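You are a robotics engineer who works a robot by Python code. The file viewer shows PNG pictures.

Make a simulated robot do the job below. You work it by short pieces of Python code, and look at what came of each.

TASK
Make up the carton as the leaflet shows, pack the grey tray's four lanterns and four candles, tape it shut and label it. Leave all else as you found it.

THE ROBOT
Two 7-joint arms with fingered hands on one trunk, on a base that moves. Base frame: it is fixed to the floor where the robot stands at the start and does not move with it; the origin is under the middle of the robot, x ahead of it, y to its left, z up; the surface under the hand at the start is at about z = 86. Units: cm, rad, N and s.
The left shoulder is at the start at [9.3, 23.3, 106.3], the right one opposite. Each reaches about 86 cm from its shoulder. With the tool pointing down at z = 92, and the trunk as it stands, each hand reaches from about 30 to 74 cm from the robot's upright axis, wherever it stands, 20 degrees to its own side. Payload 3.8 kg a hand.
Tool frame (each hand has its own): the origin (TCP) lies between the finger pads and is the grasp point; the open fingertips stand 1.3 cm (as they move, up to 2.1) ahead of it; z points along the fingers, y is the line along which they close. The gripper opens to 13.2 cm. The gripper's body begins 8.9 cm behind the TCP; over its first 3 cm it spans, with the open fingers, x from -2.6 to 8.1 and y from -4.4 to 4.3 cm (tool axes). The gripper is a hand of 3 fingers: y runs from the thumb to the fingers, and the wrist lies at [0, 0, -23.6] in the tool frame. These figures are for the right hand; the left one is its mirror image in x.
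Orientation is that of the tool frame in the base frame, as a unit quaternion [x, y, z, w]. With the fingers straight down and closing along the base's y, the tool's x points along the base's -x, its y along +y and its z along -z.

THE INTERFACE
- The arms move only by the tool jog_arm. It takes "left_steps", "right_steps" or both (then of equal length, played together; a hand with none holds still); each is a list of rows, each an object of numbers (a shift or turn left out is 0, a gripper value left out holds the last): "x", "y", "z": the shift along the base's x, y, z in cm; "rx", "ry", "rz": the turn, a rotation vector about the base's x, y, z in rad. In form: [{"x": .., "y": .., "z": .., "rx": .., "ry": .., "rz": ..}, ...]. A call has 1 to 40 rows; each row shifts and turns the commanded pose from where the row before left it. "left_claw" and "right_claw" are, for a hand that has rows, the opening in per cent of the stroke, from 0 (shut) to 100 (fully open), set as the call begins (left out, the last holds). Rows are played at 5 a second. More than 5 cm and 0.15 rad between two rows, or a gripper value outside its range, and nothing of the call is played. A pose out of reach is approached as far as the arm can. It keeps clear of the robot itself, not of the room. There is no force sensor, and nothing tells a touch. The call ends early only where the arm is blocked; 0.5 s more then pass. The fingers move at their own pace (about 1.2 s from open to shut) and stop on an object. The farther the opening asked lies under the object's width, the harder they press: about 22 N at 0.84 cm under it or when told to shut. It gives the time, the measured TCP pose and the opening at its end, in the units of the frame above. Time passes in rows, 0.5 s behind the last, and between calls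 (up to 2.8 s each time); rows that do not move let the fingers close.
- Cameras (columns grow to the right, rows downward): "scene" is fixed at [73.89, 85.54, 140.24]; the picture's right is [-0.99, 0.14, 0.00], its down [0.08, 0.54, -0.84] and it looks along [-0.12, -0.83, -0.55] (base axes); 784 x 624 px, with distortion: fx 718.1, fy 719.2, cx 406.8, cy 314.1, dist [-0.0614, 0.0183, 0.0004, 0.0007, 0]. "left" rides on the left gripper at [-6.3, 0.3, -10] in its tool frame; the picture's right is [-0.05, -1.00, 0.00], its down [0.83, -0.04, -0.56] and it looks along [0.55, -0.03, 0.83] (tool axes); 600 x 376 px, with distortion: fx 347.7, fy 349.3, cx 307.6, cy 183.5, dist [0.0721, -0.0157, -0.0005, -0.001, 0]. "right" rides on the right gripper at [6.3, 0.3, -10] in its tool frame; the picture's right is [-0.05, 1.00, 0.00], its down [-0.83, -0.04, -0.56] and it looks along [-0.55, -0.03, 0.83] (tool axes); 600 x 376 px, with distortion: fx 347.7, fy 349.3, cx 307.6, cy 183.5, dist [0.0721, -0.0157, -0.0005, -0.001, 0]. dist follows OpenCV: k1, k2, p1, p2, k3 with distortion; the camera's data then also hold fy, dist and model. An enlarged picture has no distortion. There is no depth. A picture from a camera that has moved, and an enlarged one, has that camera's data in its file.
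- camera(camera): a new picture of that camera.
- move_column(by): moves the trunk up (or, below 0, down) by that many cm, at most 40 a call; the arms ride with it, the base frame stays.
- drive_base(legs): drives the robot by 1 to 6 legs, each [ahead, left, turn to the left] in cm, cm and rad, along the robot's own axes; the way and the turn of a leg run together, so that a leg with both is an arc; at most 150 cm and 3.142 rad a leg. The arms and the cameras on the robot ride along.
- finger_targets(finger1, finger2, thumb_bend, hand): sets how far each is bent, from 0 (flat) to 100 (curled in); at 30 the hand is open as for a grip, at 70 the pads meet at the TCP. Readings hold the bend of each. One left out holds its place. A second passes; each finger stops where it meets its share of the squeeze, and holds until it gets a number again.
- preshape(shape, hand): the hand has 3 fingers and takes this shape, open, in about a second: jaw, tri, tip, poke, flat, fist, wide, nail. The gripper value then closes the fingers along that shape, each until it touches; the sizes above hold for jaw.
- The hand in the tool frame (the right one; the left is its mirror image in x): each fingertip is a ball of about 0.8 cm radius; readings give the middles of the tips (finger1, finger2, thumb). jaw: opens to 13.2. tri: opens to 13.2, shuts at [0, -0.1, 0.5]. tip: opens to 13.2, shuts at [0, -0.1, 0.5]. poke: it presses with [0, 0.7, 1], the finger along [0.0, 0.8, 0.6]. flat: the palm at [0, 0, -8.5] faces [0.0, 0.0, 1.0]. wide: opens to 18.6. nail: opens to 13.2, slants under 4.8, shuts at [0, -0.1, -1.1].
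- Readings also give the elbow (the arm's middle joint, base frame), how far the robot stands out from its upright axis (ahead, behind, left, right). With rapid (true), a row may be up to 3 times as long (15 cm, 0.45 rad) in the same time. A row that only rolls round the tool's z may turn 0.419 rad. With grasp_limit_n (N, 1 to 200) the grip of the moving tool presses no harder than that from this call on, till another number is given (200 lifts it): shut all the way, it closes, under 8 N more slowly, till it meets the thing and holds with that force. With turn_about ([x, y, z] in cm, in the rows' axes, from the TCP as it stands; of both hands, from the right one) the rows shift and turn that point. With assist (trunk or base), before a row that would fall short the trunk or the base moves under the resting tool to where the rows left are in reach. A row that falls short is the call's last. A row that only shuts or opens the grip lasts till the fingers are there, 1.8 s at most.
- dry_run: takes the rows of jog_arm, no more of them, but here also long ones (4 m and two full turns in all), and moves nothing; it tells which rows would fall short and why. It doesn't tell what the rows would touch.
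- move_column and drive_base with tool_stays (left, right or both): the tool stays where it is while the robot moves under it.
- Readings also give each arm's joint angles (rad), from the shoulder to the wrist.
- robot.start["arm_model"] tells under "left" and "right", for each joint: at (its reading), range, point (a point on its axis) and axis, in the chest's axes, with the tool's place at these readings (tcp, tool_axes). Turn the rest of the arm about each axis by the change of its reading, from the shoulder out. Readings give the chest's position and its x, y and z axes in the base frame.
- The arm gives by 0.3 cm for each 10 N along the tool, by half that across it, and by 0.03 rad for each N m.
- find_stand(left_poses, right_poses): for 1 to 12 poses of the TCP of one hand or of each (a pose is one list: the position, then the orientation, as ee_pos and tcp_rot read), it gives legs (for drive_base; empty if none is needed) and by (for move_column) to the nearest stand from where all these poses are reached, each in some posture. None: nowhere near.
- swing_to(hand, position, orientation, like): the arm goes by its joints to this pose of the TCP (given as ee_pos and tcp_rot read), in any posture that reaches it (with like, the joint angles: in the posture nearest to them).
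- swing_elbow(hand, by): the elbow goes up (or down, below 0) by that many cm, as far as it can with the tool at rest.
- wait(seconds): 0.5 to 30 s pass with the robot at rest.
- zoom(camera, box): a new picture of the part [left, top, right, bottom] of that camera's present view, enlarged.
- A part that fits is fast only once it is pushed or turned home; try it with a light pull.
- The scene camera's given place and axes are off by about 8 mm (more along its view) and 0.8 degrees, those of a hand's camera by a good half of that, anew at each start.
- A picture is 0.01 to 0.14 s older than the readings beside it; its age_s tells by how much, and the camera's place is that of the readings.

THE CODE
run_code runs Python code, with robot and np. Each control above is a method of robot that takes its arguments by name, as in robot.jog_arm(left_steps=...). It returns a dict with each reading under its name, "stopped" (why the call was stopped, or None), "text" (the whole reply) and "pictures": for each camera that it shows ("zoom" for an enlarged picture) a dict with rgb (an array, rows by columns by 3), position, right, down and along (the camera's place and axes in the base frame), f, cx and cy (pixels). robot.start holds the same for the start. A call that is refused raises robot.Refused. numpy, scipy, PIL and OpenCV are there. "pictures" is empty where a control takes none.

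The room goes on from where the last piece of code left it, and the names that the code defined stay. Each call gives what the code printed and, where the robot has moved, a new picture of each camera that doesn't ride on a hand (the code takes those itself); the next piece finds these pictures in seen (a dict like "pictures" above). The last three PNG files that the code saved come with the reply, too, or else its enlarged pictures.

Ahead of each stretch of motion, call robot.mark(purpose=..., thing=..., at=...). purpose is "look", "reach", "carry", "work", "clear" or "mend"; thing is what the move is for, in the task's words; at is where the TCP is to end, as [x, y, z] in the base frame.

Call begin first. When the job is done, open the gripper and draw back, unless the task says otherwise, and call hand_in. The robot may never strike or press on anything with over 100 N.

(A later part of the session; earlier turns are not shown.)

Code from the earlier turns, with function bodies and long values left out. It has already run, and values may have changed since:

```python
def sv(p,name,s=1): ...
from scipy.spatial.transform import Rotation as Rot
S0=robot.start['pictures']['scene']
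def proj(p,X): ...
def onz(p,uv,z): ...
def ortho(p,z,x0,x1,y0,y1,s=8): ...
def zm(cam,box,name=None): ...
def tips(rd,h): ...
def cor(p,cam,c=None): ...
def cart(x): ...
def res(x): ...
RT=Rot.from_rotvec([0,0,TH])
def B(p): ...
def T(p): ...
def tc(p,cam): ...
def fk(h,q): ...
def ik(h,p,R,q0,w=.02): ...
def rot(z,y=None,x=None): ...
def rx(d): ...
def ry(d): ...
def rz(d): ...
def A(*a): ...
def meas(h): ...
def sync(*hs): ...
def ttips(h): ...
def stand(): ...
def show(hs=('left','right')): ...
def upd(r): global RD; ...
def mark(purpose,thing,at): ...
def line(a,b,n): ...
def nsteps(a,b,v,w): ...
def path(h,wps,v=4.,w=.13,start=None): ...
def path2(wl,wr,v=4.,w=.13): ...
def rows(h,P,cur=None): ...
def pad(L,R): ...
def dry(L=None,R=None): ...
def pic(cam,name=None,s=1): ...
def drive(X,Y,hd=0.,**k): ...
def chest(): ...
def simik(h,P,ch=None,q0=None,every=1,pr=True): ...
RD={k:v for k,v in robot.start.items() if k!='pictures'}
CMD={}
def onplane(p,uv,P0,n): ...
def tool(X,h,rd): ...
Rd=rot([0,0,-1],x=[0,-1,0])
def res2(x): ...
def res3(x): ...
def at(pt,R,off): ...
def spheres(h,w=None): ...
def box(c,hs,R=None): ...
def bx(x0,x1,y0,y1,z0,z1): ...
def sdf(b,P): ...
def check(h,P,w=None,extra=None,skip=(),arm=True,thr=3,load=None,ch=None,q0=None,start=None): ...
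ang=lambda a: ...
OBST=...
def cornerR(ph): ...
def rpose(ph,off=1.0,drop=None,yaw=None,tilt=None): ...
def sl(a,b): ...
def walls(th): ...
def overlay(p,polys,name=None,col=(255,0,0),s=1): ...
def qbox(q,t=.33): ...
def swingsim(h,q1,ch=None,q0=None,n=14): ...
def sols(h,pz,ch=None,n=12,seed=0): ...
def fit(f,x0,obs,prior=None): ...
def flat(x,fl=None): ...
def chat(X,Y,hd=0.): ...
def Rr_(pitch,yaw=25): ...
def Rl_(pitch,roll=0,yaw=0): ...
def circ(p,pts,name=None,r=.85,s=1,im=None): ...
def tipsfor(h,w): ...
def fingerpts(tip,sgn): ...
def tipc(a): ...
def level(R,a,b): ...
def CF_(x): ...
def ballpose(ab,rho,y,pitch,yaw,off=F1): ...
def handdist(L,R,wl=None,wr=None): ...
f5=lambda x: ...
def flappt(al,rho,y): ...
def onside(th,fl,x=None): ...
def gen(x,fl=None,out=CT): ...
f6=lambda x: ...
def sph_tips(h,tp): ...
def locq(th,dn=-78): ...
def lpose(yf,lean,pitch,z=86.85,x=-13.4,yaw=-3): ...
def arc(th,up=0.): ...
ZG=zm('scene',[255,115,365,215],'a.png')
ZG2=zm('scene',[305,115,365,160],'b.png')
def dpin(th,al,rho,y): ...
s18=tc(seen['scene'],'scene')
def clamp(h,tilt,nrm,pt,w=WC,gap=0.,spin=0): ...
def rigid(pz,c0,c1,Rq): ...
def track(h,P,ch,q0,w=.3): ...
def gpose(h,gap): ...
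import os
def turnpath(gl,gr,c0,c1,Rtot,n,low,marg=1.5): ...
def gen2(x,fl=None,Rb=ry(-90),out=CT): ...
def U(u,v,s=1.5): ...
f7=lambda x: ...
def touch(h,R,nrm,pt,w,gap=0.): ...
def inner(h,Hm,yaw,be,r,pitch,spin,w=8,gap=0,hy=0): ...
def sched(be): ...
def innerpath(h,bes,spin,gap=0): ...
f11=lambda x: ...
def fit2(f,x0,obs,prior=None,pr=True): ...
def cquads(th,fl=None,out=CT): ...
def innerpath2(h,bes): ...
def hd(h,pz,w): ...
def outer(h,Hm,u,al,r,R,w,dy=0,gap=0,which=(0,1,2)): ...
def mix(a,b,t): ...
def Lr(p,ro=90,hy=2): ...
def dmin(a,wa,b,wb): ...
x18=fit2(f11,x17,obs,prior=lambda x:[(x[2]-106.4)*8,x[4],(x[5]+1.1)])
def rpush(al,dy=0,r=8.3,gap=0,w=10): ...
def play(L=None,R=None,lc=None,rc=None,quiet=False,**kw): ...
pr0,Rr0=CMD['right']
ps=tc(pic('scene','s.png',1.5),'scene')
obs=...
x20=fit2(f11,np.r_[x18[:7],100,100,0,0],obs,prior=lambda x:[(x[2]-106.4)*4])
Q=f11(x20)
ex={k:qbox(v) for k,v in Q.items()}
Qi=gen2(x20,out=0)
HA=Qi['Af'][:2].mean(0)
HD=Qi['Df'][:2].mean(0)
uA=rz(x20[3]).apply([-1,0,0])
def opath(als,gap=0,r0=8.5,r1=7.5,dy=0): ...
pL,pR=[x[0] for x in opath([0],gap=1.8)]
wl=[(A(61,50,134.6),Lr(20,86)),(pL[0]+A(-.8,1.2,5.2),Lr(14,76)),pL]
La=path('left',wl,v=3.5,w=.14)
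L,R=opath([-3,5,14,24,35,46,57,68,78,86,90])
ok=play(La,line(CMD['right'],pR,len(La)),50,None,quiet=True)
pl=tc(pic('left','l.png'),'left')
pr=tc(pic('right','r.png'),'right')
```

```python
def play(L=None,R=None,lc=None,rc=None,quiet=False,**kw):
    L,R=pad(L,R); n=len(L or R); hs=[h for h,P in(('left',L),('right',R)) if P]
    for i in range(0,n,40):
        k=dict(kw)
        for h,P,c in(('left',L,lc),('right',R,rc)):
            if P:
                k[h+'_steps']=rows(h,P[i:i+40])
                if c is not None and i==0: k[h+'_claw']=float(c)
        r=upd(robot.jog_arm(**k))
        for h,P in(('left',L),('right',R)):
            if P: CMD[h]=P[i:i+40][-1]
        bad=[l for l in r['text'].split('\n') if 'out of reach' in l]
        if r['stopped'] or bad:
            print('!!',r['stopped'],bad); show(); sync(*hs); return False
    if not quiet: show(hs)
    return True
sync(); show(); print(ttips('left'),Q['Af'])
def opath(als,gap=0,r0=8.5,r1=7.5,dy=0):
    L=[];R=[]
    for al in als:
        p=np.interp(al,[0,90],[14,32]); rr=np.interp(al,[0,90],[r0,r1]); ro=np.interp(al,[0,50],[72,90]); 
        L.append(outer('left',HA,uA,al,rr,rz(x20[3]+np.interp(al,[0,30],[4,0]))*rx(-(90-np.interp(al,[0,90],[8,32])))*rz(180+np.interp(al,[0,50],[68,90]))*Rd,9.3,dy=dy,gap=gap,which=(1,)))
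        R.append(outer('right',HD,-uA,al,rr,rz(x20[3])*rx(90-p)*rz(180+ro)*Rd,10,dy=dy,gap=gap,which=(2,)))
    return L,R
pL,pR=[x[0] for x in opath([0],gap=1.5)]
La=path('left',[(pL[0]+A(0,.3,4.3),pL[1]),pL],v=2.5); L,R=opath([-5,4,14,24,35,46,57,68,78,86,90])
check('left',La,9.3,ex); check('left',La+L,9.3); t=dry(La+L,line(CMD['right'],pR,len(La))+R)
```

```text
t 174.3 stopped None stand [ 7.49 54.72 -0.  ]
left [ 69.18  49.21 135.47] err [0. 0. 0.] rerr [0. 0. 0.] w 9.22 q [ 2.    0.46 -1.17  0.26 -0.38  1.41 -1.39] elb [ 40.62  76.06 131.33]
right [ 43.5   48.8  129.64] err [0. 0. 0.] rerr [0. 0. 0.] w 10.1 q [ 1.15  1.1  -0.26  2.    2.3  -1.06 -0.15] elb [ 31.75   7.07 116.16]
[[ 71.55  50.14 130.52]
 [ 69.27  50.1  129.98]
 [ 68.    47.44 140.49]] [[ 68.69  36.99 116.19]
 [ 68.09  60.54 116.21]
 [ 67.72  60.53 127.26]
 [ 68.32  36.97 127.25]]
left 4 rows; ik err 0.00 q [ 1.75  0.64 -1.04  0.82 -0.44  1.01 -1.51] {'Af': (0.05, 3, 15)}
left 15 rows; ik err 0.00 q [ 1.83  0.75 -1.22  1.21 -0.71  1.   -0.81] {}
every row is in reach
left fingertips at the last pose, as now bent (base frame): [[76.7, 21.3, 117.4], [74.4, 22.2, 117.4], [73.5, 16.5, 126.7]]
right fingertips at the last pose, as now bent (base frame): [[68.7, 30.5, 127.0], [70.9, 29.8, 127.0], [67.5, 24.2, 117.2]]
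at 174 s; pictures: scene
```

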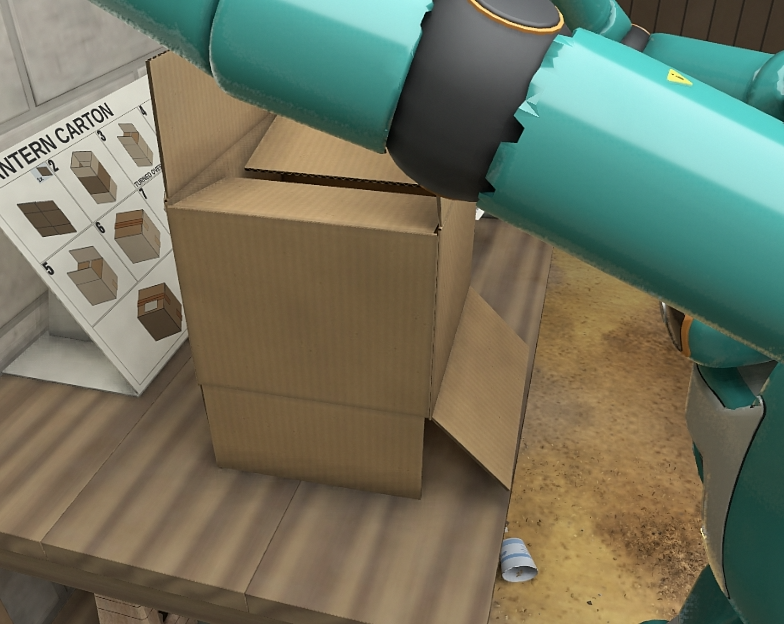

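```python
def opath(als,gap=0,r0=8.5,r1=7.5,dy=0):
    L=[];R=[]
    for al in als:
        p=np.interp(al,[0,90],[15,32]); rr=np.interp(al,[0,90],[r0,r1]); ro=np.interp(al,[0,50],[74,90])
        L.append(outer('left',HA,uA,al,rr,rz(x20[3])*rx(-(90-p))*rz(180+ro)*Rd,9.3,dy=dy,gap=gap,which=(1,)))
        R.append(outer('right',HD,-uA,al,rr,rz(x20[3])*rx(90-p)*rz(180+ro)*Rd,10,dy=dy,gap=gap,which=(2,)))
    return L,R
pL,pR=[x[0] for x in opath([0],gap=.9)]
La=path('left',[(pL[0]+A(0,.3,3.),pL[1]),pL],v=3.1); L,R=opath([-1,7,16,26,36,47,58,69,79,86,90])
check('left',La,9.3,ex); check('left',La+L,9.3); Ra=line(CMD['right'],pR,len(La)); t=dry(La+L,Ra+R); assert 'every row' in t
mark('work','carton long bottom flaps',R[7][0])
play(La+L[:8],Ra+R[:8])
pl=tc(pic('left','l.png'),'left'); pr=tc(pic('right','r.png'),'right')
```

```text
left 2 rows; ik err 0.03 q [ 1.89  0.52 -1.2   0.5  -0.36  1.25 -1.46] {'Af': (0.55, 1, 13)}
left 13 rows; ik err 0.03 q [ 1.83  0.75 -1.23  1.21 -0.7   0.99 -0.81] {}
every row is in reach
left fingertips at the last pose, as now bent (base frame): [[76.7, 21.3, 117.4], [74.4, 22.2, 117.4], [73.6, 16.5, 126.7]]
right fingertips at the last pose, as now bent (base frame): [[68.6, 30.5, 127.1], [70.9, 29.8, 127.0], [67.5, 24.2, 117.2]]
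t 176.9 stopped None stand [ 7.5  54.71 -0.  ]
left [ 62.65  46.74 125.17] err [0.16 0.24 0.11] rerr [-0.24 -0.22  0.46] w 9.06 q [ 1.91  0.78 -1.35  1.15 -0.49  0.96 -0.94] elb [ 39.58  86.64 130.54]
right [ 52.61  50.25 125.11] err [-0.03  0.04 -0.09] rerr [-0.06  0.66  0.08] w 10.05 q [ 1.34  0.92 -0.44  1.64  2.11 -1.33 -0.52] elb [ 36.89  12.8  117.9 ]
at 177 s; pictures: scene, l.png, r.png
```

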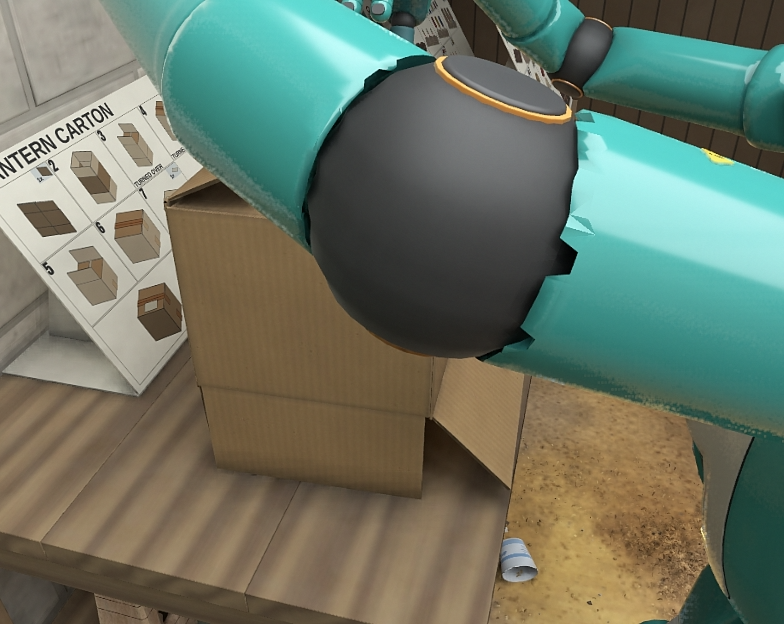

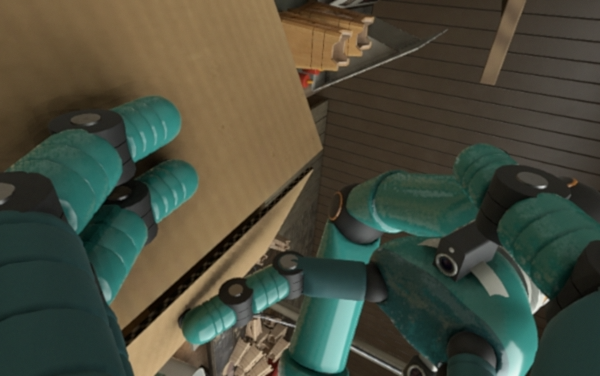

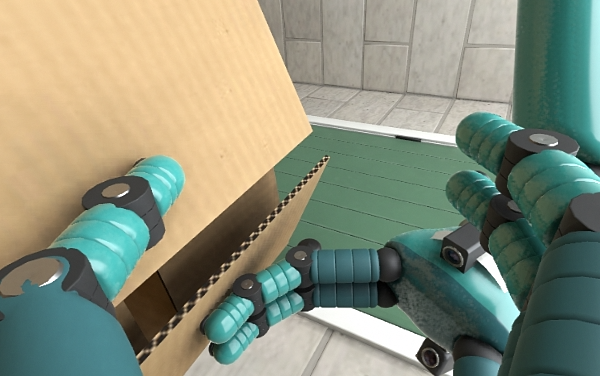

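```python
L,R=opath([78,85,90,92])
mark('work','carton long bottom flaps',R[-1][0])
play(L,R)
r=upd(robot.wait(seconds=3)); show(); print(RD['left_bend'],RD['right_bend'])
pl=tc(pic('left','l.png'),'left'); pr=tc(pic('right','r.png'),'right'); ps=tc(pic('scene'),'scene')
```

```text
t 178.1 stopped None stand [ 7.49 54.72 -0.  ]
left [ 61.79  46.26 121.95] err [0.   0.12 0.01] rerr [-0.18 -0.25  0.09] w 9.25 q [ 1.91  0.78 -1.39  1.22 -0.54  0.93 -0.91] elb [ 39.52  86.5  130.2 ]
right [ 53.35  50.89 122.29] err [-0.    0.28  0.23] rerr [ 0.15 -0.08  0.17] w 10.11 q [ 1.34  0.92 -0.5   1.64  2.07 -1.33 -0.55] elb [ 37.07  12.92 117.67]
t 181.1 stopped None stand [ 7.49 54.72 -0.  ]
left [ 61.75  46.3  121.92] err [-0.03  0.16 -0.02] rerr [-0.13 -0.02  0.22] w 9.33 q [ 1.91  0.78 -1.4   1.22 -0.54  0.93 -0.9 ] elb [ 39.52  86.5  130.2 ]
right [ 53.34  50.88 122.32] err [-0.01  0.28  0.26] rerr [ 0.15 -0.08  0.17] w 10.13 q [ 1.35  0.92 -0.5   1.64  2.07 -1.33 -0.55] elb [ 37.07  12.92 117.67]
[42.0, 42.0, 42.0] [40.0, 39.0, 39.0]
at 181 s; pictures: scene, l.png, r.png
```

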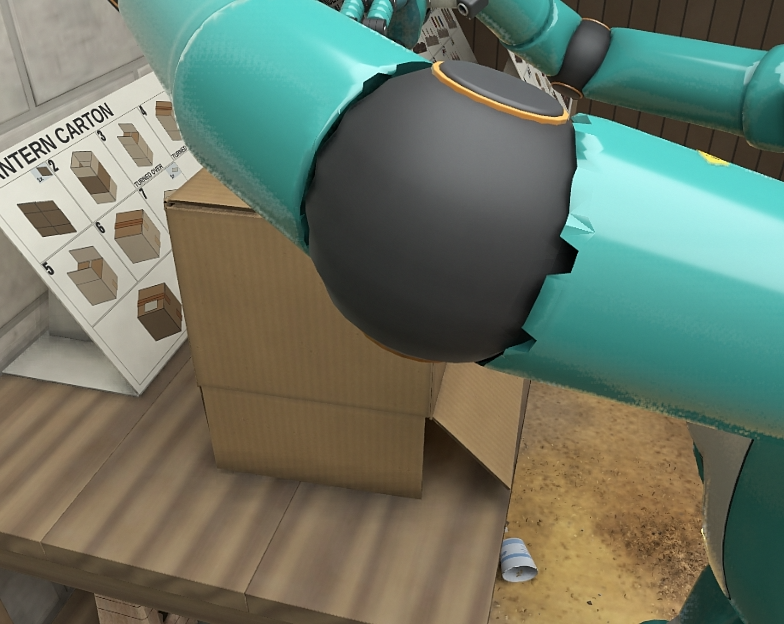

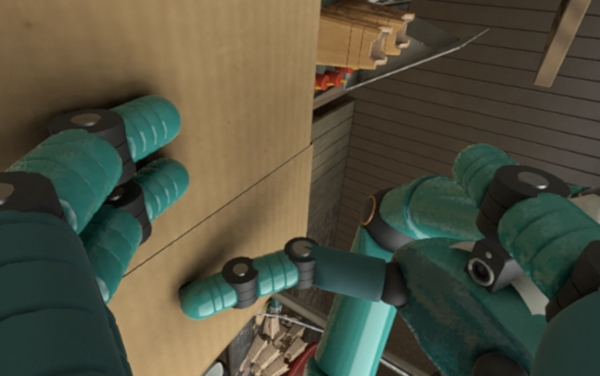

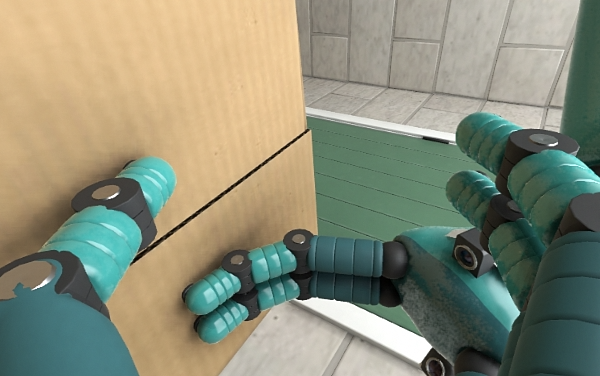

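```python
print(sorted(os.listdir('.')))
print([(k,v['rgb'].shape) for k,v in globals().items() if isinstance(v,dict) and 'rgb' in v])
print(proj(ps,A(88.6,-15.4,91)),proj(pl,A(88.6,-15.4,91)))
```

```text
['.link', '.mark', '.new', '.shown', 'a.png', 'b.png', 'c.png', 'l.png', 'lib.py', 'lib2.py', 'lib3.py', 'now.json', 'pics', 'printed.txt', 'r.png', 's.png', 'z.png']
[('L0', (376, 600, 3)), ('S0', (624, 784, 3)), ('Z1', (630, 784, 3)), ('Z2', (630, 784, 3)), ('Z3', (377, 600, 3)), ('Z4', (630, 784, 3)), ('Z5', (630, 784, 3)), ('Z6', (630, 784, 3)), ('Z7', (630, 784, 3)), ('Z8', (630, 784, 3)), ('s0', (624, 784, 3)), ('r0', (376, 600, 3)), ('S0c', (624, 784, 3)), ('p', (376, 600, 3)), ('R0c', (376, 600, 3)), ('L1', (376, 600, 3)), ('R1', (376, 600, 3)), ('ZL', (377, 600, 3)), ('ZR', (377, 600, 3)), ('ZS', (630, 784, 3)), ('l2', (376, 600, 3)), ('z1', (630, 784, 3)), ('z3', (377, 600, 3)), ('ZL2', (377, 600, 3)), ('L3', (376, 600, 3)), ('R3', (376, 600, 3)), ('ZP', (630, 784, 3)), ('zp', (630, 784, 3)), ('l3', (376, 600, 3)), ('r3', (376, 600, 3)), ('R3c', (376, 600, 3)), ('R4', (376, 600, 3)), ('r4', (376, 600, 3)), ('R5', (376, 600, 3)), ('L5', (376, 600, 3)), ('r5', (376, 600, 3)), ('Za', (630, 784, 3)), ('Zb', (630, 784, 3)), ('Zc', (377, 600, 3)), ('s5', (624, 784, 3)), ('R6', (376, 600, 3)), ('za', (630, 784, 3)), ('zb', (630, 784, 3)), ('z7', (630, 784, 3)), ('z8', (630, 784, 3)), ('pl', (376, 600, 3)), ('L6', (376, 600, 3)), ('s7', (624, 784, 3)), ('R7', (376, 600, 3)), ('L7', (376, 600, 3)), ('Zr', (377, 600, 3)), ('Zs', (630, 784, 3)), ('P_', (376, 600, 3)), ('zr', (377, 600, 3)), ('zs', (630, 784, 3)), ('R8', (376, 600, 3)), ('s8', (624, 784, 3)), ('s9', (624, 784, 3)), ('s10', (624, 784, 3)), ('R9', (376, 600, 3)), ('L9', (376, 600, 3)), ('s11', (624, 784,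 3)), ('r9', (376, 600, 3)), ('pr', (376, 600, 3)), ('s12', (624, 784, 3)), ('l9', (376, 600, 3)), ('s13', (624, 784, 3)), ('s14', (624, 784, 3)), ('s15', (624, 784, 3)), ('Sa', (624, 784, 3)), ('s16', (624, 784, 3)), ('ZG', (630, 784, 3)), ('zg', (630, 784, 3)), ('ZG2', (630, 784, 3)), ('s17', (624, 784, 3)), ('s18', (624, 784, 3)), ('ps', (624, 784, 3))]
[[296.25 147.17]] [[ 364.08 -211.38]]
at 181 s; pictures: none, as the robot has not moved
```

```python
sv(ZG,'a.png',1.3); sv(ZG2,'b.png',1.3); print(ZG['position'],ZG2['position'],ZG['f'],ZG2['f'],OBST.keys())
```

```text
[ 73.89  85.54 140.24] [ 73.89  85.54 140.24] 4465.6 9297.0 dict_keys(['table', 'printer', 'label', 'leaflet', 'tray', 'lanterns', 'candles', 'gun', 'wall'])
at 181 s; pictures: a.png, b.png
```

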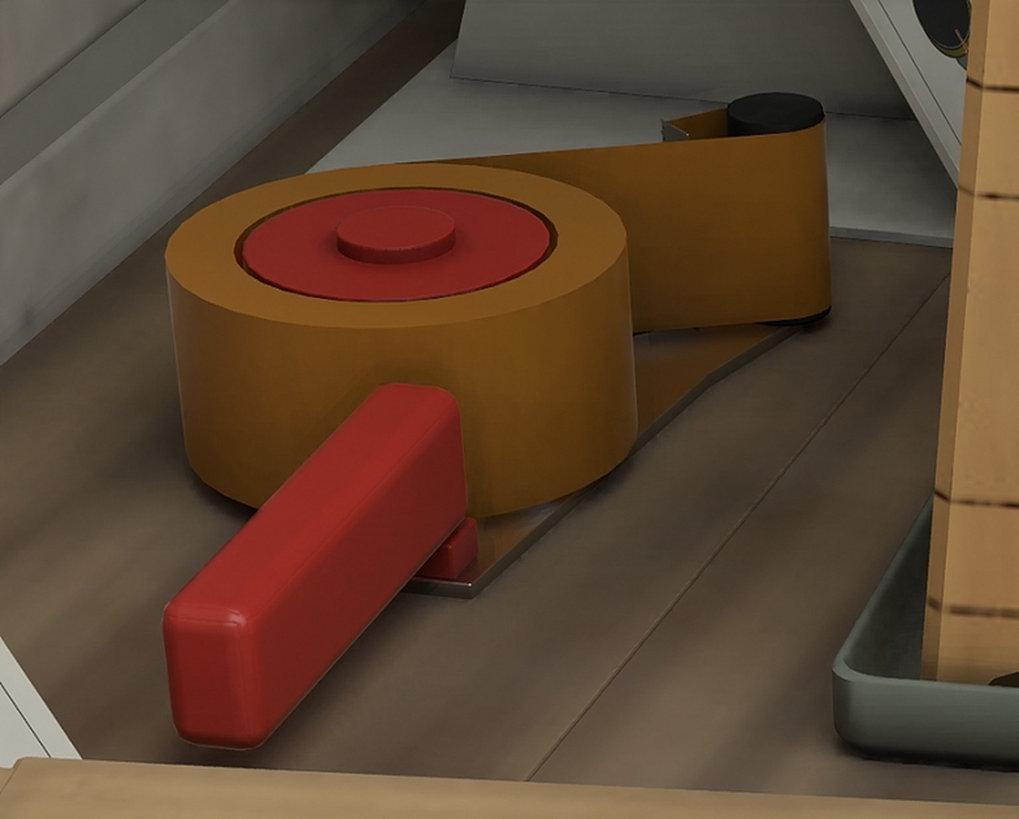

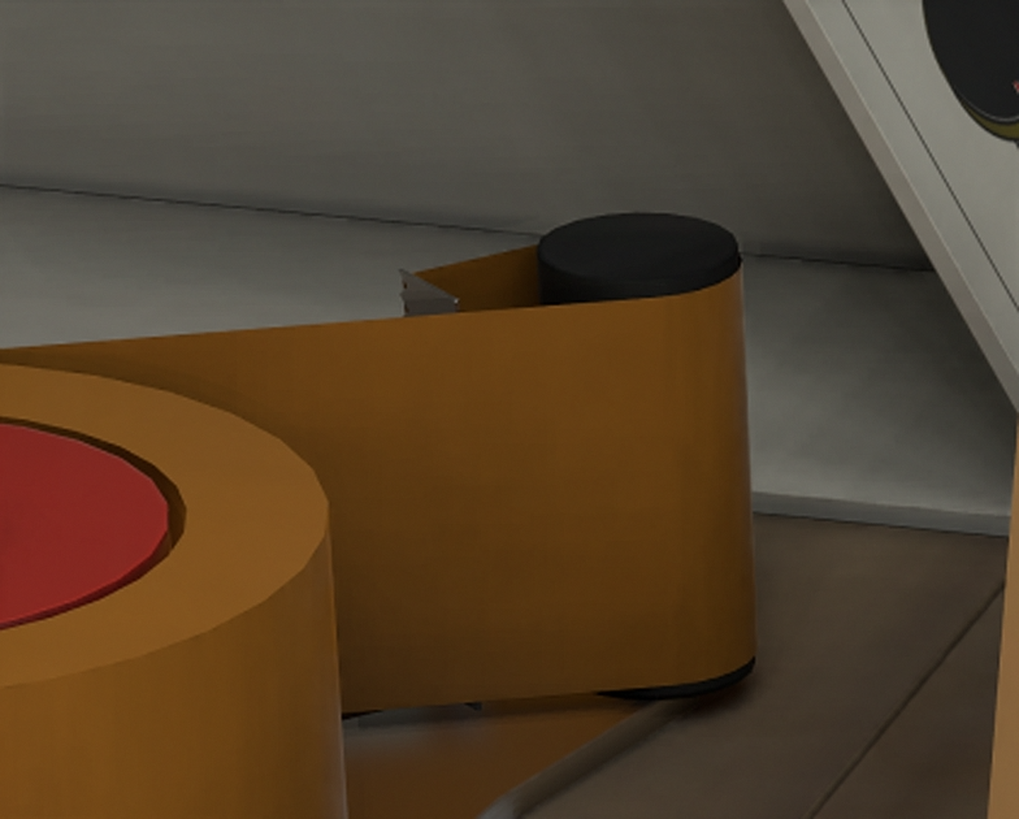

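```python
z=tc(zm('left',[160,200,420,363],'a.png'),'left')
p0,R0=meas('right')
print(R0.inv().apply(z['position']-p0),z['f'])
def tl(p,uv,x=0,h='right'):
    p0,R0=meas(h); return R0.inv().apply(np.array(onplane(p,uv,p0+R0.apply([x,0,0]),R0.apply([1,0,0]))).reshape(3)-p0)
for uv in[(300,248),(240,272)]: print(uv,tl(pl,uv,-.9))
print(RD['right_fingertips'],proj(z,ttips('right')))
```

```text
[-14.39   5.62   1.14] 810.7
(300, 248) [-0.9  -6.68 -5.4 ]
(240, 272) [-0.9  -6.33 -1.94]
[[1.24, 5.76, 0.44], [-1.21, 5.76, 0.6], [0.03, -5.86, 0.39]] [[ 313.45 1151.16]
 [ 309.37 1159.26]
 [  81.93  249.56]]
at 181 s; pictures: a.png
```

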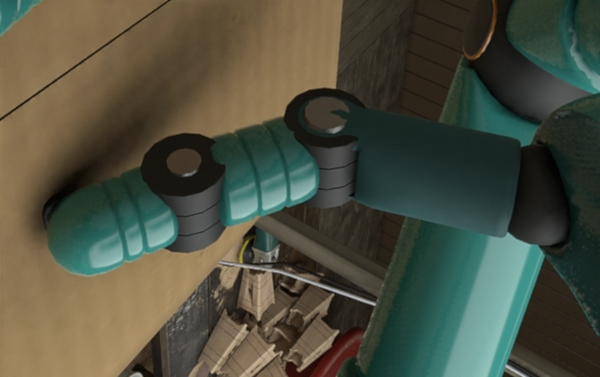

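```python
s0c=tc(S0,'scene')
def fp(X,Y,hd,z=0):
    return np.array([A(X,Y,z)+rz(hd).apply(p) for p in[(11,18,0),(11,-18,0),(-15,-18,0),(-15,18,0)]])
im=overlay(s0c,[fp(0,0,22.1)],None,s=1.5); sv(im,'a.png')
im=overlay(s18,[fp(10,-2,45),fp(10,-2,45,40)],None,s=1.5); sv(im,'b.png')
print(onz(ps,(518,560),3.5),onz(ps,(500,545),3.5),onz(ps,(537,575),3.5),onz(ps,(705,180),45))
```

```text
[35.96  0.11  3.5 ] [40.57 -3.09  3.5 ] [31.31  3.14  3.5 ] [  -8.15 -136.99   45.  ]
at 181 s; pictures: a.png, b.png
```

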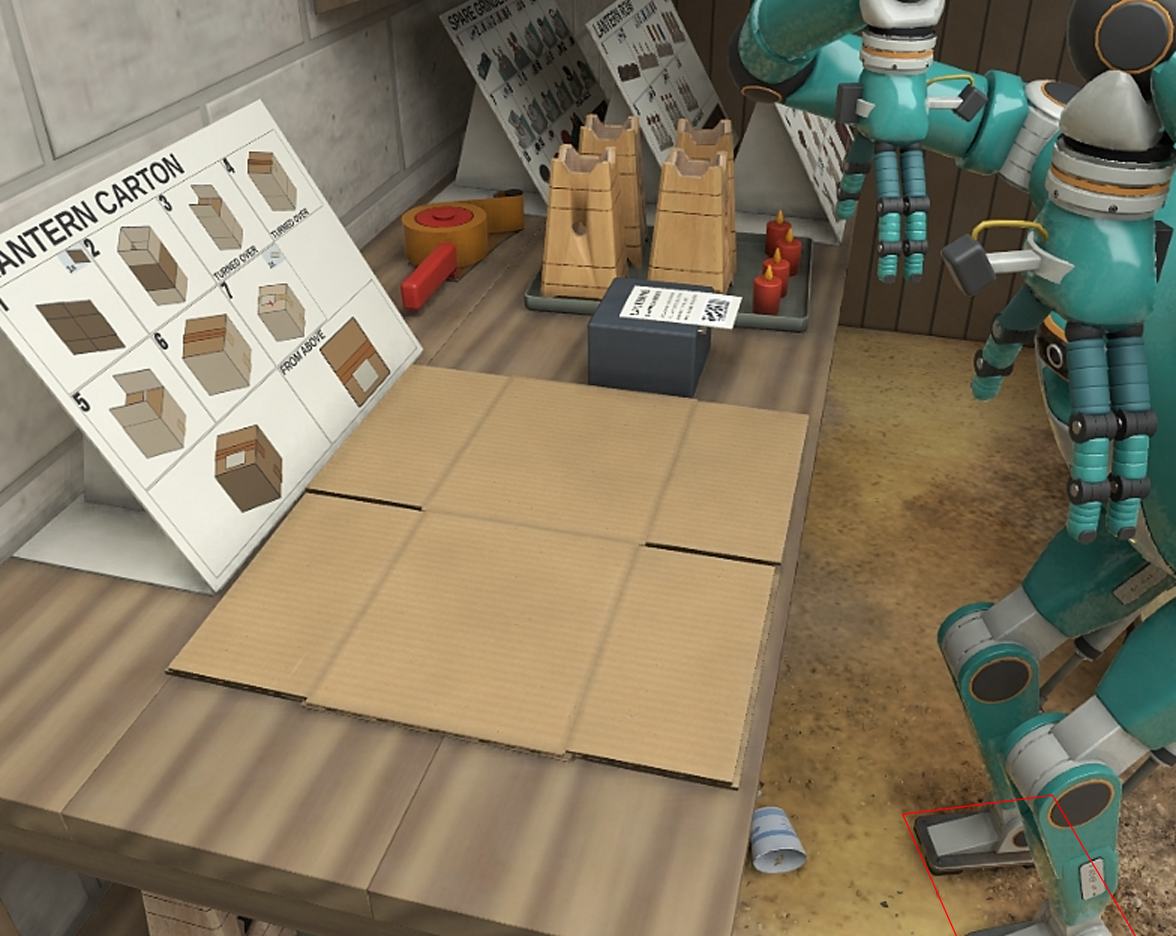

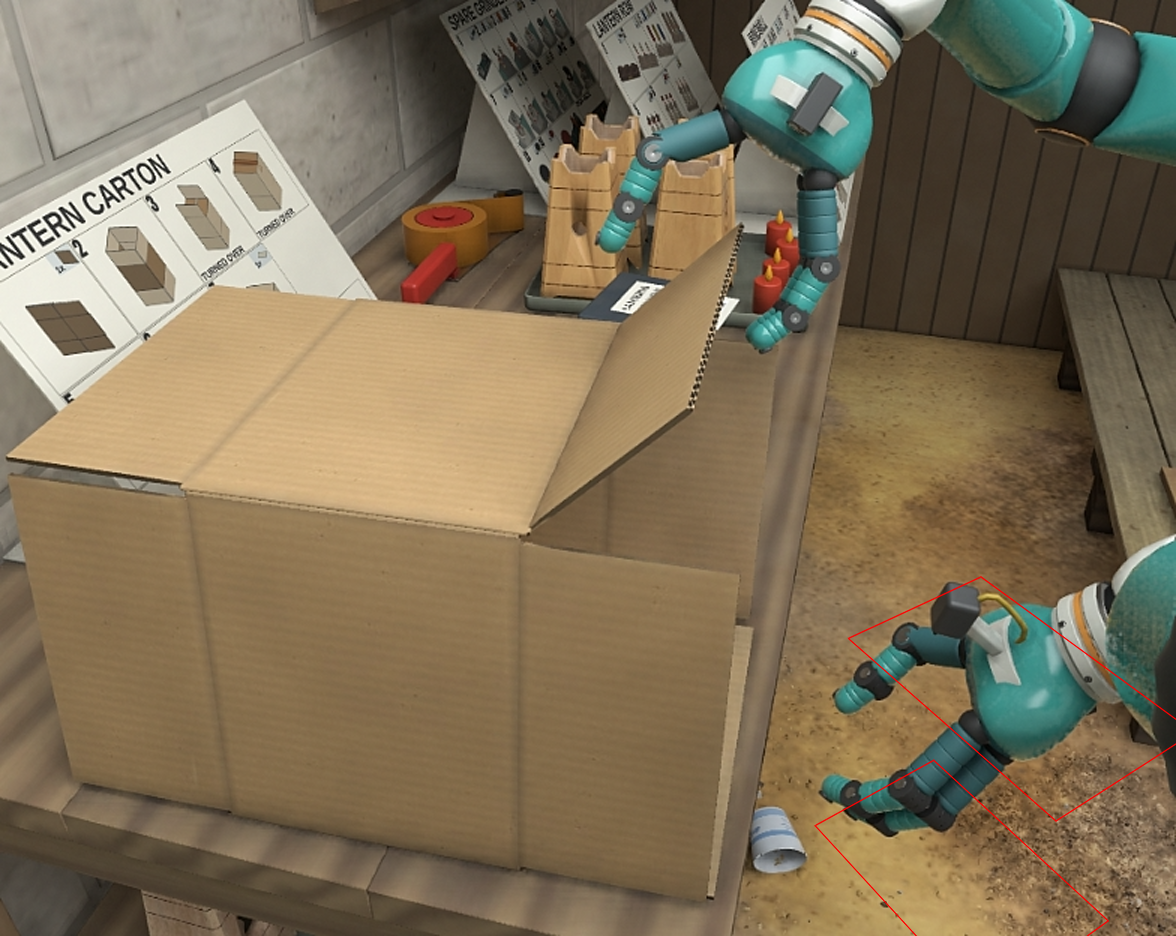

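```python
GH=A(88.6,-15.4,88.9); ROL=A(-5.8,-10.9,0); RR=1.2
RG=rot([0,0,-1],y=[1,0,0]); print(RG.as_matrix())
SG=(9.5,-4.,np.radians(45)); chG=chat(*SG)
def rel(pz,s_from,s_to):
    """same pose relative to the robot, at another stand"""
    Rq=rz(np.degrees(s_to[2]-s_from[2])); return (Rq.apply(pz[0]-A(s_from[0],s_from[1],0))+A(s_to[0],s_to[1],0),Rq*pz[1])
trav=(A(70,-15,117),ry(-20)*RG); t0=rel(trav,SG,stand())
L,R=opath([78,62,46,32,20])
Rp=R+path('right',[(A(44,33,130),mix(R[-1][1],t0[1],.3)),t0],v=4,w=.145,start=R[-1])
q=track('right',Rp,chest(),RD['right_joint angles'])[-1]
Pg=path('right',[(GH+A(0,0,8),ry(-3)*RG),(GH+A(0,0,-1.2),ry(-3)*RG)],start=trav); q=track('right',[trav]+Pg,chG,q)[-1]; print(q)
def gunR(phi,yaw=0):
    f=np.radians(phi); return rz(yaw)*Rot.from_matrix(np.c_[[0,-np.sin(f),np.cos(f)],[0,np.cos(f),np.sin(f)],[-1,0,0]])
HG=(A(0,0,-1.2),RG)
def gunpose(roller,phi,yaw=0):
    Rg=gunR(phi,yaw); o=np.array(roller)-Rg.apply(ROL); return (o+Rg.apply(HG[0]),Rg*HG[1])
tp=[gunpose((57,34.5,111),105),gunpose((57,34.5,116.5),100),gunpose((57,36,117.8),65),gunpose((57,60,117.8),50),gunpose((57,61.7,116.5),-10),gunpose((57,61.7,109),-20),gunpose((57,61.7,109),10)]
for ST in[(3,62,0),(6,58,0),(5,60,np.radians(-10)),(5,55,np.radians(10))]:
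    ch=chat(*ST); lift=rel((A(62,-10,122),ry(-45)*RG),SG,ST)
    q1=track('right',[(GH+A(0,0,-1.2),RG)]+path('right',[(GH+A(0,0,25),RG),(A(62,-10,122),ry(-45)*RG)],start=(GH,RG)),chG,q)[-1]
    P=path('right',tp,start=lift); Qs=track('right',P,ch,q1); print(ST,'q4 max',Qs[:,3].max().round(2),'q7',Qs[:,6].min().round(2),Qs[:,6].max().round(2),'q5',Qs[:,4].min().round(2),Qs[:,4].max().round(2),'q6',Qs[:,5].min().round(2),Qs[:,5].max().round(2),'q2',Qs[:,1].min().round(2))
print([t[0] for t in tp])
```

```text
[[ 0.  1.  0.]
 [ 1.  0.  0.]
 [ 0.  0. -1.]]
right err 0.00 maxstep 0.16 q5 [2.06 1.62] q6 [-1.37 -1.86] min|q6| 1.19 q7 [-0.52  1.17] elb [ 37.16  13.36 116.95] [ 11.83  -0.65 126.4 ]
right err 5.12 maxstep 0.34 q5 [1.66 2.85] q6 [-1.78 -0.67] min|q6| 0.67 q7 [1.16 0.26] elb [ 50.6  -40.46 128.33] [ 56.2  -21.96 129.77]
[-1.14  2.56  0.19  1.13  2.85 -0.67  0.26]
right err 5.78 maxstep 0.50 q5 [2.85 1.52] q6 [-0.71 -1.86] min|q6| 0.71 q7 [0.25 1.63] elb [ 56.2  -21.95 129.78] [ 50.24 -38.68 131.84]
right err 0.02 maxstep 0.50 q5 [1.5  0.03] q6 [-1.78 -1.78] min|q6| 0.76 q7 [1.68 1.88] elb [  7.05   8.25 130.98] [ 37.85  41.96 120.5 ]
(3, 62, 0) q4 max 2.32 q7 1.58 2.99 q5 0.03 1.5 q6 -1.78 -0.76 q2 0.21
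right err 5.78 maxstep 0.50 q5 [2.85 1.52] q6 [-0.71 -1.86] min|q6| 0.71 q7 [0.25 1.63] elb [ 56.2  -21.95 129.78] [ 50.24 -38.68 131.84]
right err 0.03 maxstep 0.40 q5 [1.5 0.1] q6 [-1.78 -1.85] min|q6| 0.90 q7 [1.69 1.93] elb [ 10.08   4.31 131.11] [ 39.98  42.48 121.79]
(6, 58, 0) q4 max 2.43 q7 1.62 2.99 q5 0.1 1.5 q6 -1.88 -0.9 q2 0.08
right err 5.78 maxstep 0.50 q5 [2.85 1.52] q6 [-0.71 -1.86] min|q6| 0.71 q7 [0.25 1.63] elb [ 56.2  -21.95 129.78] [ 50.24 -38.68 131.84]
right err 27.36 maxstep 0.68 q5 [1.53 0.2 ] q6 [-1.76 -0.62] min|q6| 0.44 q7 [1.7  2.04] elb [ -0.04   6.73 131.84] [ 18.35  13.67 132.37]
(5, 60, np.float64(-0.17453292519943295)) q4 max 2.31 q7 1.59 2.99 q5 0.13 1.53 q6 -1.76 -0.44 q2 1.95
right err 5.78 maxstep 0.50 q5 [2.85 1.52] q6 [-0.71 -1.86] min|q6| 0.71 q7 [0.25 1.63] elb [ 56.2  -21.95 129.78] [ 50.24 -38.68 131.84]
right err 0.29 maxstep 0.22 q5 [1.49 0.09] q6 [-1.8  -1.93] min|q6| 1.10 q7 [1.7  1.91] elb [ 18.18   2.59 130.67] [ 42.29  42.89 121.08]
(5, 55, np.float64(0.17453292519943295)) q4 max 2.5 q7 1.59 2.99 q5 0.06 1.49 q6 -1.99 -1.1 q2 0.17
[array([ 58.2 ,  26.08, 120.03]), array([ 58.2 ,  26.9 , 126.23]), array([ 58.2 ,  35.35, 130.13]), array([ 58.2 ,  62.56, 129.88]), array([ 58.2 ,  73.44, 120.32]), array([ 58.2 ,  73.93, 110.72]), array([ 58.2 ,  71.43, 116.6 ])]
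at 181 s; pictures: none, as the robot has not moved
```

```python
def elbsols(h,pz,ch,qs,zs=None):
    """sweep of the elbow circle from a seed"""
    c,Rc=ch; out=[]
    g=np.random.default_rng(1)
    for i in range(30):
        q0=np.array(qs)+g.normal(size=7)*[.4,.4,.9,.2,.9,.3,.9]; q,e=ik(h,Rc.T@(pz[0]-c),Rc.T@pz[1].as_matrix(),q0,w=.003)
        if e<.05 and q[5]*qs[5]>0: out.append((c+Rc@fk(h,q)[2][3],q))
    out.sort(key=lambda t:t[0][2])
    for e,q in out[::max(1,len(out)//5)]: print('  elb',e,q)
SG=(14,-4.,np.radians(35)); chG=chat(*SG)
for g in(0,25):
    print('grip',g); RG=rz(g)*rot([0,0,-1],y=[1,0,0]); HG=(A(0,0,-1.2),RG)
    elbsols('right',(GH+HG[0],RG),chG,[1.2,1,-.5,.6,1.5,-1.5,.8])
    for ro,ph in(((57,34.5,111),98),((57,48,117.8),55),((57,61.7,109),-20)):
        print(' phi',ph); elbsols('right',gunpose(ro,ph),chat(3,62,0),[.8,.8,-.3,2,.5,-1,2])
```

```text
grip 0
  elb [ 59.26  -9.99 113.47] [ 1.46  0.4   1.76  0.77 -1.33 -1.52 -0.28]
  elb [ 61.65 -27.18 116.73] [ 1.28  1.12 -1.29  0.76  1.7  -1.38  0.51]
  elb [ 61.66 -27.17 116.79] [ 1.28  1.12 -1.29  0.76  1.7  -1.37  0.51]
  elb [ 61.66 -27.16 116.83] [ 1.28  1.12 -1.3   0.76  1.71 -1.37  0.51]
  elb [ 61.66 -27.16 116.86] [ 1.29  1.12 -1.3   0.76  1.71 -1.37  0.51]
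  elb [ 61.68 -27.13 116.98] [ 1.29  1.12 -1.32  0.77  1.72 -1.36  0.51]
 phi 98
  elb [22.22 25.93 93.78] [ 0.61  0.42  0.38  2.26  0.37 -1.24  1.8 ]
  elb [21.7  24.55 94.13] [ 0.59  0.46  0.35  2.26  0.37 -1.22  1.85]
  elb [21.66 24.45 94.15] [ 0.59  0.47  0.35  2.26  0.37 -1.22  1.85]
  elb [21.63 24.36 94.18] [ 0.59  0.47  0.35  2.26  0.37 -1.22  1.86]
  elb [21.6  24.28 94.2 ] [ 0.59  0.47  0.35  2.26  0.37 -1.21  1.86]
  elb [21.55 24.17 94.24] [ 0.59  0.48  0.34  2.26  0.37 -1.21  1.86]
 phi 55
  elb [ 32.68  40.3  101.66] [ 1.08  0.12 -0.13  2.2  -0.26 -1.6   1.25]
  elb [ 32.85  39.65 101.87] [ 1.08  0.14 -0.14  2.2  -0.25 -1.61  1.27]
  elb [ 32.88  39.55 101.9 ] [ 1.08  0.14 -0.14  2.2  -0.24 -1.61  1.28]
  elb [ 32.89  39.49 101.92] [ 1.09  0.15 -0.14  2.2  -0.24 -1.61  1.28]
  elb [ 32.9   39.45 101.94] [ 1.09  0.15 -0.14  2.2  -0.24 -1.61  1.28]
  elb [ 32.94  39.31 101.98] [ 1.09  0.15 -0.15  2.2  -0.24 -1.61  1.28]
 phi -20
  elb [ 30.44  46.26 100.14] [ 1.09 -0.02 -0.93  1.62 -0.68 -1.51  0.79]
  elb [ 30.63  46.15 100.35] [ 1.1  -0.02 -0.94  1.62 -0.67 -1.52  0.8 ]
  elb [ 30.79  46.07 100.53] [ 1.1  -0.01 -0.95  1.62 -0.67 -1.52  0.81]
  elb [ 30.84  46.04 100.59] [ 1.11 -0.01 -0.95  1.62 -0.66 -1.52  0.81]
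  elb [ 30.9   46.   100.66] [ 1.11 -0.01 -0.95  1.62 -0.66 -1.53  0.81]
  elb [ 30.93  45.99 100.69] [ 1.11 -0.01 -0.95  1.62 -0.66 -1.53  0.82]
grip 25
  elb [ 59.26  -9.99 113.48] [ 1.46  0.4   1.76  0.77 -1.33 -1.52 -0.71]
  elb [ 61.65 -27.18 116.73] [ 1.28  1.12 -1.29  0.76  1.7  -1.38  0.08]
  elb [ 61.66 -27.17 116.79] [ 1.28  1.12 -1.3   0.76  1.7  -1.37  0.08]
  elb [ 61.66 -27.17 116.81] [ 1.28  1.12 -1.3   0.76  1.7  -1.37  0.08]
  elb [ 61.67 -27.15 116.89] [ 1.29  1.12 -1.31  0.76  1.71 -1.37  0.07]
  elb [ 61.68 -27.13 116.98] [ 1.29  1.12 -1.32  0.77  1.72 -1.36  0.07]
 phi 98
  elb [19.94 20.03 95.92] [ 0.54  0.62  0.27  2.26  0.37 -1.15  1.6 ]
  elb [19.17 18.14 97.02] [ 0.53  0.7   0.23  2.25  0.37 -1.12  1.68]
  elb [19.03 17.8  97.24] [ 0.52  0.71  0.22  2.25  0.37 -1.12  1.69]
  elb [18.96 17.63 97.36] [ 0.52  0.72  0.22  2.25  0.37 -1.11  1.7 ]
  elb [18.89 17.47 97.47] [ 0.52  0.72  0.22  2.25  0.37 -1.11  1.71]
  elb [18.86 17.39 97.52] [ 0.52  0.73  0.22  2.25  0.37 -1.11  1.71]
 phi 55
  elb [ 32.8   39.86 101.8 ] [ 1.08  0.13 -0.13  2.2  -0.25 -1.61  0.83]
  elb [ 32.95  39.29 101.99] [ 1.09  0.15 -0.15  2.2  -0.24 -1.61  0.85]
  elb [ 34.56  25.99 111.57] [ 1.25  0.67 -0.5   2.21  0.05 -1.67  1.43]
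  elb [ 31.88  20.11 125.27] [ 1.63  1.04 -1.01  2.23  0.29 -1.58  1.96]
  elb [ 31.83  20.08 125.44] [ 1.63  1.05 -1.02  2.23  0.29 -1.57  1.97]
  elb [ 31.7   20.03 125.88] [ 1.65  1.05 -1.04  2.23  0.3  -1.57  1.98]
 phi -20
  elb [ 30.43  46.27 100.13] [ 1.09 -0.02 -0.93  1.62 -0.68 -1.51  0.36]
  elb [ 30.7   46.12 100.43] [ 1.1  -0.01 -0.94  1.62 -0.67 -1.52  0.37]
  elb [ 30.85  46.03 100.6 ] [ 1.11 -0.01 -0.95  1.62 -0.66 -1.52  0.38]
  elb [ 30.88  46.02 100.63] [ 1.11 -0.01 -0.95  1.62 -0.66 -1.53  0.38]
  elb [ 30.96  45.97 100.73] [ 1.11 -0.   -0.95  1.62 -0.66 -1.53  0.38]
  elb [ 31.03  45.94 100.8 ] [ 1.12 -0.   -0.96  1.62 -0.66 -1.53  0.38]
at 181 s; pictures: none, as the robot has not moved
```

```python
RG=rz(15)*rot([0,0,-1],y=[1,0,0])
trav=(A(72,-13,117),ry(-35)*RG); t0=rel(trav,SG,stand()); print(t0[0])
L,R=opath([78,62,46,32,20])
Rp=path('right',[(A(45,36,130),mix(R[-1][1],t0[1],.25)),t0],v=4,w=.145,start=R[-1])
parkL=(A(60.5,56.5,136),Lr(24,0,1.5))
Lp=path('left',[(A(65.5,51,134),Lr(20,50,1.5)),parkL],v=2.5,w=.13,start=L[-1])
Qa=f11(np.r_[x20[:7],100,100,25,25]); ex={k:qbox(v) for k,v in Qa.items()}
check('left',Lp,9.3,ex,start=L[-1]);check('right',Rp,12,ex,start=R[-1]); t=dry(L+Lp,R+Rp); assert 'every row' in t
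mark('clear','carton long bottom flaps',R[-1][0])
play(L,R,quiet=True)
mark('reach','tape gun',t0[0])
play(Lp,Rp,70,100)
pl=tc(pic('left','l.png'),'left')
```

```text
[ 49.8   14.03 117.  ]
left 12 rows; ik err 0.00 q [ 1.76  0.85 -0.72  1.1  -0.86  1.35 -2.26] {'Af': (0.75, 0, 10)}
right 15 rows; ik err 0.00 q [-0.17  2.18  0.61  2.06  1.61 -1.36  1.13] {'Df': (0.63, 0, 16)}
every row is in reach
left fingertips at the last pose, as now bent (base frame): [[82.1, 26.8, 136.9], [82.5, 27.6, 134.7], [72.1, 31.2, 135.9]]
right fingertips at the last pose, as now bent (base frame): [[56.2, -8.1, 119.7], [54.5, -9.8, 120.0], [47.8, -2.7, 113.6]]
t 186.0 stopped None stand [ 7.49 54.72 -0.  ]
left [ 60.52  56.55 135.89] err [ 0.02  0.05 -0.11] rerr [-0.17  0.2  -0.12] w 13.01 q [ 1.84  0.92 -0.98  1.11 -0.64  1.26 -2.36] elb [ 37.83  91.71 130.83]
right [ 49.76  14.17 117.08] err [-0.04  0.13  0.08] rerr [ 0.27  0.08 -0.29] w 13.16 q [ 0.05  2.34  0.29  2.07  1.71 -1.18  1.12] elb [ 12.54   7.77 140.79]
at 186 s; pictures: scene, l.png
```

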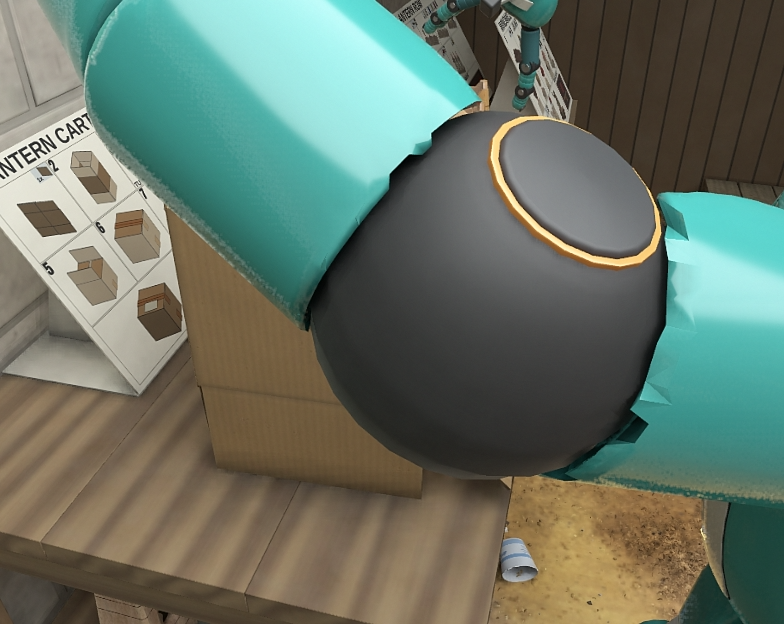

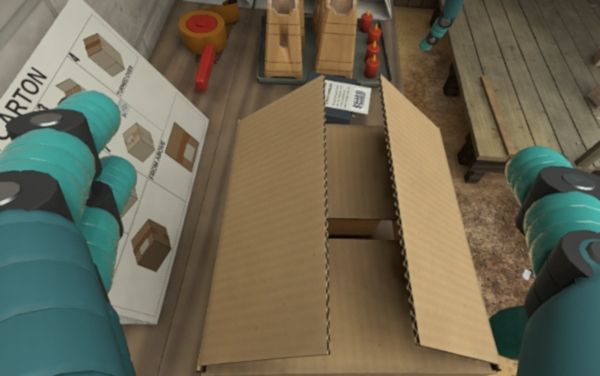

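```python
print('platform foot',onz(pl,(472,181),0),onz(pl,(462,165),0),onz(pl,(530,165),12))
obs=[(pl,'Af',3,(324,75)),(pl,'Af',2,(328,354)),(pl,'Af',1,(202,366)),(pl,'Af',0,(240,119)),(pl,'Df',3,(382,76)),(pl,'Df',2,(416,343)),(pl,'Df',1,(497,365)),(pl,'Df',0,(440,128))]
x21=fit2(f11,np.r_[x20[:7],102,102,50,50],obs,prior=lambda x:list((x[:7]-x20[:7])*[3,3,8,1,2,2,1])+[x[7]-102,x[8]-102])
ZG3=tc(zm('left',[160,0,270,100],'a.png'),'left'); ZT3=tc(zm('left',[250,0,400,125],'b.png'),'left')
```

```text
platform foot [-26.63 -38.99   0.  ] [-23.4  -48.69   0.  ] [-49.38 -42.39  12.  ]
fit [ 56.63  48.   106.34   1.75  -0.21  -1.    88.2  102.   102.    50.44  51.51] res [ 0.4 -0.1 -0.3  0.1 -1.8 -0.9 -0.3  0.9 -0.9 -0.6  0.5  0.6  1.1 -0.5  0.4  0.6 -1.4 -0.6 -0.3  0.3 -0.5 -0.8 -0.4  0.   0. ]
at 186 s; pictures: a.png, b.png
```

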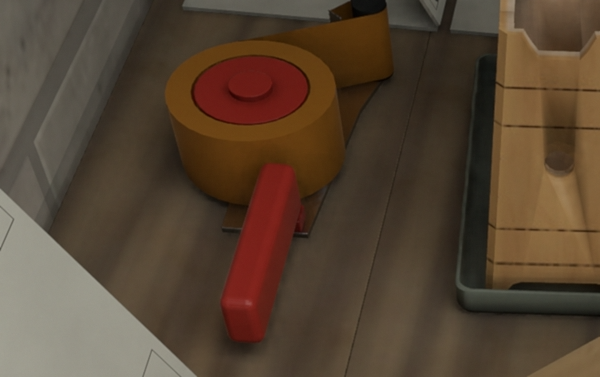

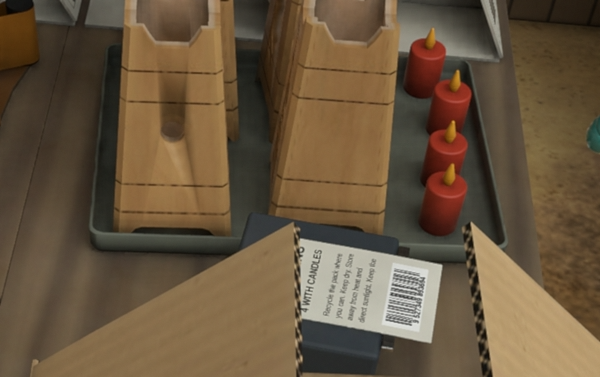

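```python
mark('reach','tape gun',trav[0])
r=drive(*SG)
hov=(GH+A(0,0,11),ry(-3)*RG)
P=path('right',[hov]); check('right',P,13.2); dry(None,P+path('right',[(GH+A(0,0,-1.2),ry(-3)*RG)],start=hov))
pr=tc(pic('right','r.png'),'right')
```

```text
t 193.7 stopped stopped in leg 1: the robot was blocked (the scanner: something stands in the base's way); the commanded pose is now the measured one stand [ 7.62 17.46  0.38]
left [ 55.99  38.98 135.85] err [0. 0. 0.] rerr [0. 0. 0.] w 13.01 q [ 1.84  0.92 -0.98  1.1  -0.64  1.26 -2.36] elb [ 21.69  62.85 130.52]
right [ 62.    -4.29 117.02] err [0. 0. 0.] rerr [0. 0. 0.] w 13.16 q [ 0.04  2.34  0.29  2.07  1.71 -1.17  1.12] elb [ 29.95 -24.32 140.71]
right 9 rows; ik err 9.75 q [-1.14  2.56  0.59  0.89  2.5  -0.86 -0.16] {'lanterns': (-1.21, 5, 16)}
right hand would fall short: row 6, 7, 8, 9, 11, 12, 13 (row 6: joint 1, 2 at its end (1 is at the shoulder); short by 0.4 cm and 0.017 rad; no clear posture reaches the last pose from here; it does with the base 10.0 cm ahead and 0.0 to the left and the trunk moved by -15.0; with assist the robot looks for a place from which the rows are in reach)
right fingertips at the last pose, as now bent (base frame): [[83.7, -47.4, 87.6], [83.5, -49.8, 87.6], [68.8, -46.7, 87.0]]
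at 194 s; pictures: scene, r.png
```

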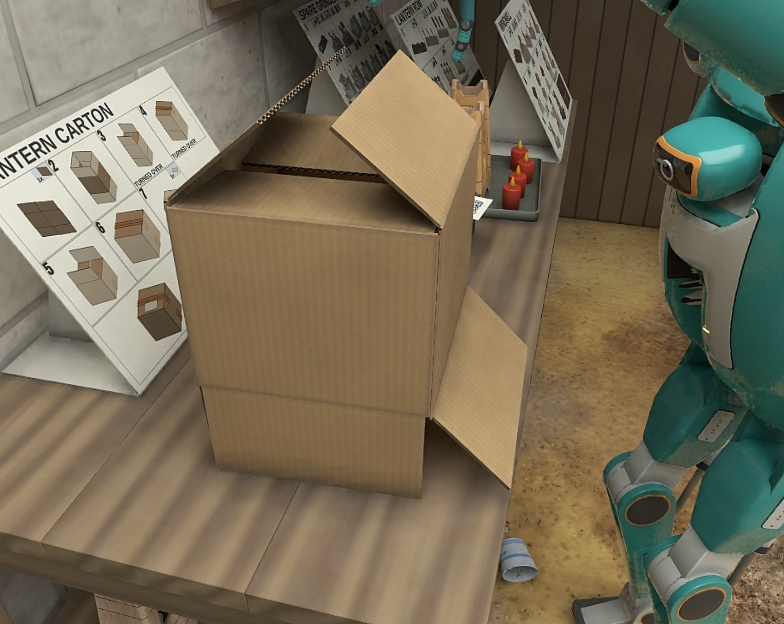

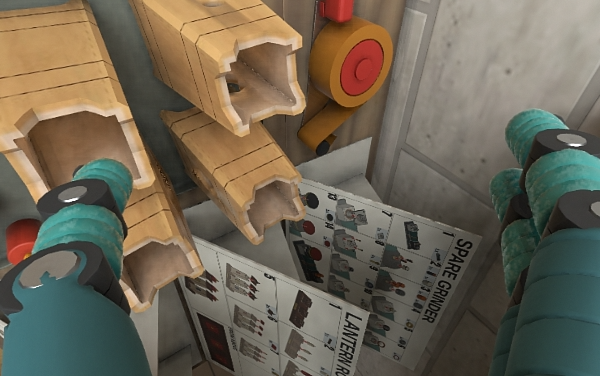

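```python
print(RD['text']); ps=tc(pic('scene'),'scene')
print('white bit',onz(pl,(528,273),1))
z=tc(zm('scene',[470,470,720,624],'a.png'),'scene')
print(robot.find_stand(right_poses=[list(B(hov[0]))+list((RT*hov[1]).as_quat()),list(B(GH+A(0,0,-1.2)))+list((RT*hov[1]).as_quat())]))
```

```text
time_s: 193.7
left_ee_pos: [66.54, 15.03, 135.85]
left_tcp_rot: [0.585, 0.6, -0.382, 0.389]
left_width: 13.01
left_shape: wide
left_bend: [31.0, 31.0, 30.0]
left_fingertips: [[-1.19, 7.3, 0.51], [1.27, 7.3, 0.54], [-0.02, -7.32, 0.45]]
left_joint angles: [1.843, 0.922, -0.976, 1.103, -0.639, 1.264, -2.363]
left_elbow: [43.76, 50.06, 130.52]
right_ee_pos: [55.82, -27.32, 117.02]
right_tcp_rot: [0.782, 0.546, 0.103, 0.282]
right_width: 13.16
right_shape: jaw
right_bend: [30.0, 29.0, 30.0]
right_fingertips: [[1.21, 7.4, 0.47], [-1.14, 7.5, 0.65], [-0.09, -7.59, 0.42]]
right_joint angles: [0.042, 2.337, 0.29, 2.072, 1.712, -1.171, 1.119]
right_elbow: [18.59, -33.81, 140.71]
trunk travel left (down, up): [-48.2, -0.1]
robot x, y, heading: [13.63, 13.31, -0.003]
stands out: [61.1, 28.0, 44.3, 54.8]
chest position: [11.9, 13.08, 118.45]
chest axes: [[0.993, -0.0006, -0.1178], [0.0006, 1.0, 0.0], [0.1178, -0.0001, 0.993]]
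stopped in leg 1: the robot was blocked (the scanner: something stands in the base's way); the commanded pose is now the measured one
white bit [-40.22   7.63   1.  ]
{'stopped': None, 'text': 'legs: [[-7.5, -52.5, 0.0], [0.0, 0.0, 1.047]]\nby: 0.0', 'legs': [[-7.5, -52.5, 0.0], [0.0, 0.0, 1.047]], 'by': 0.0, 'pictures': {}}
at 194 s; pictures: scene, a.png
```

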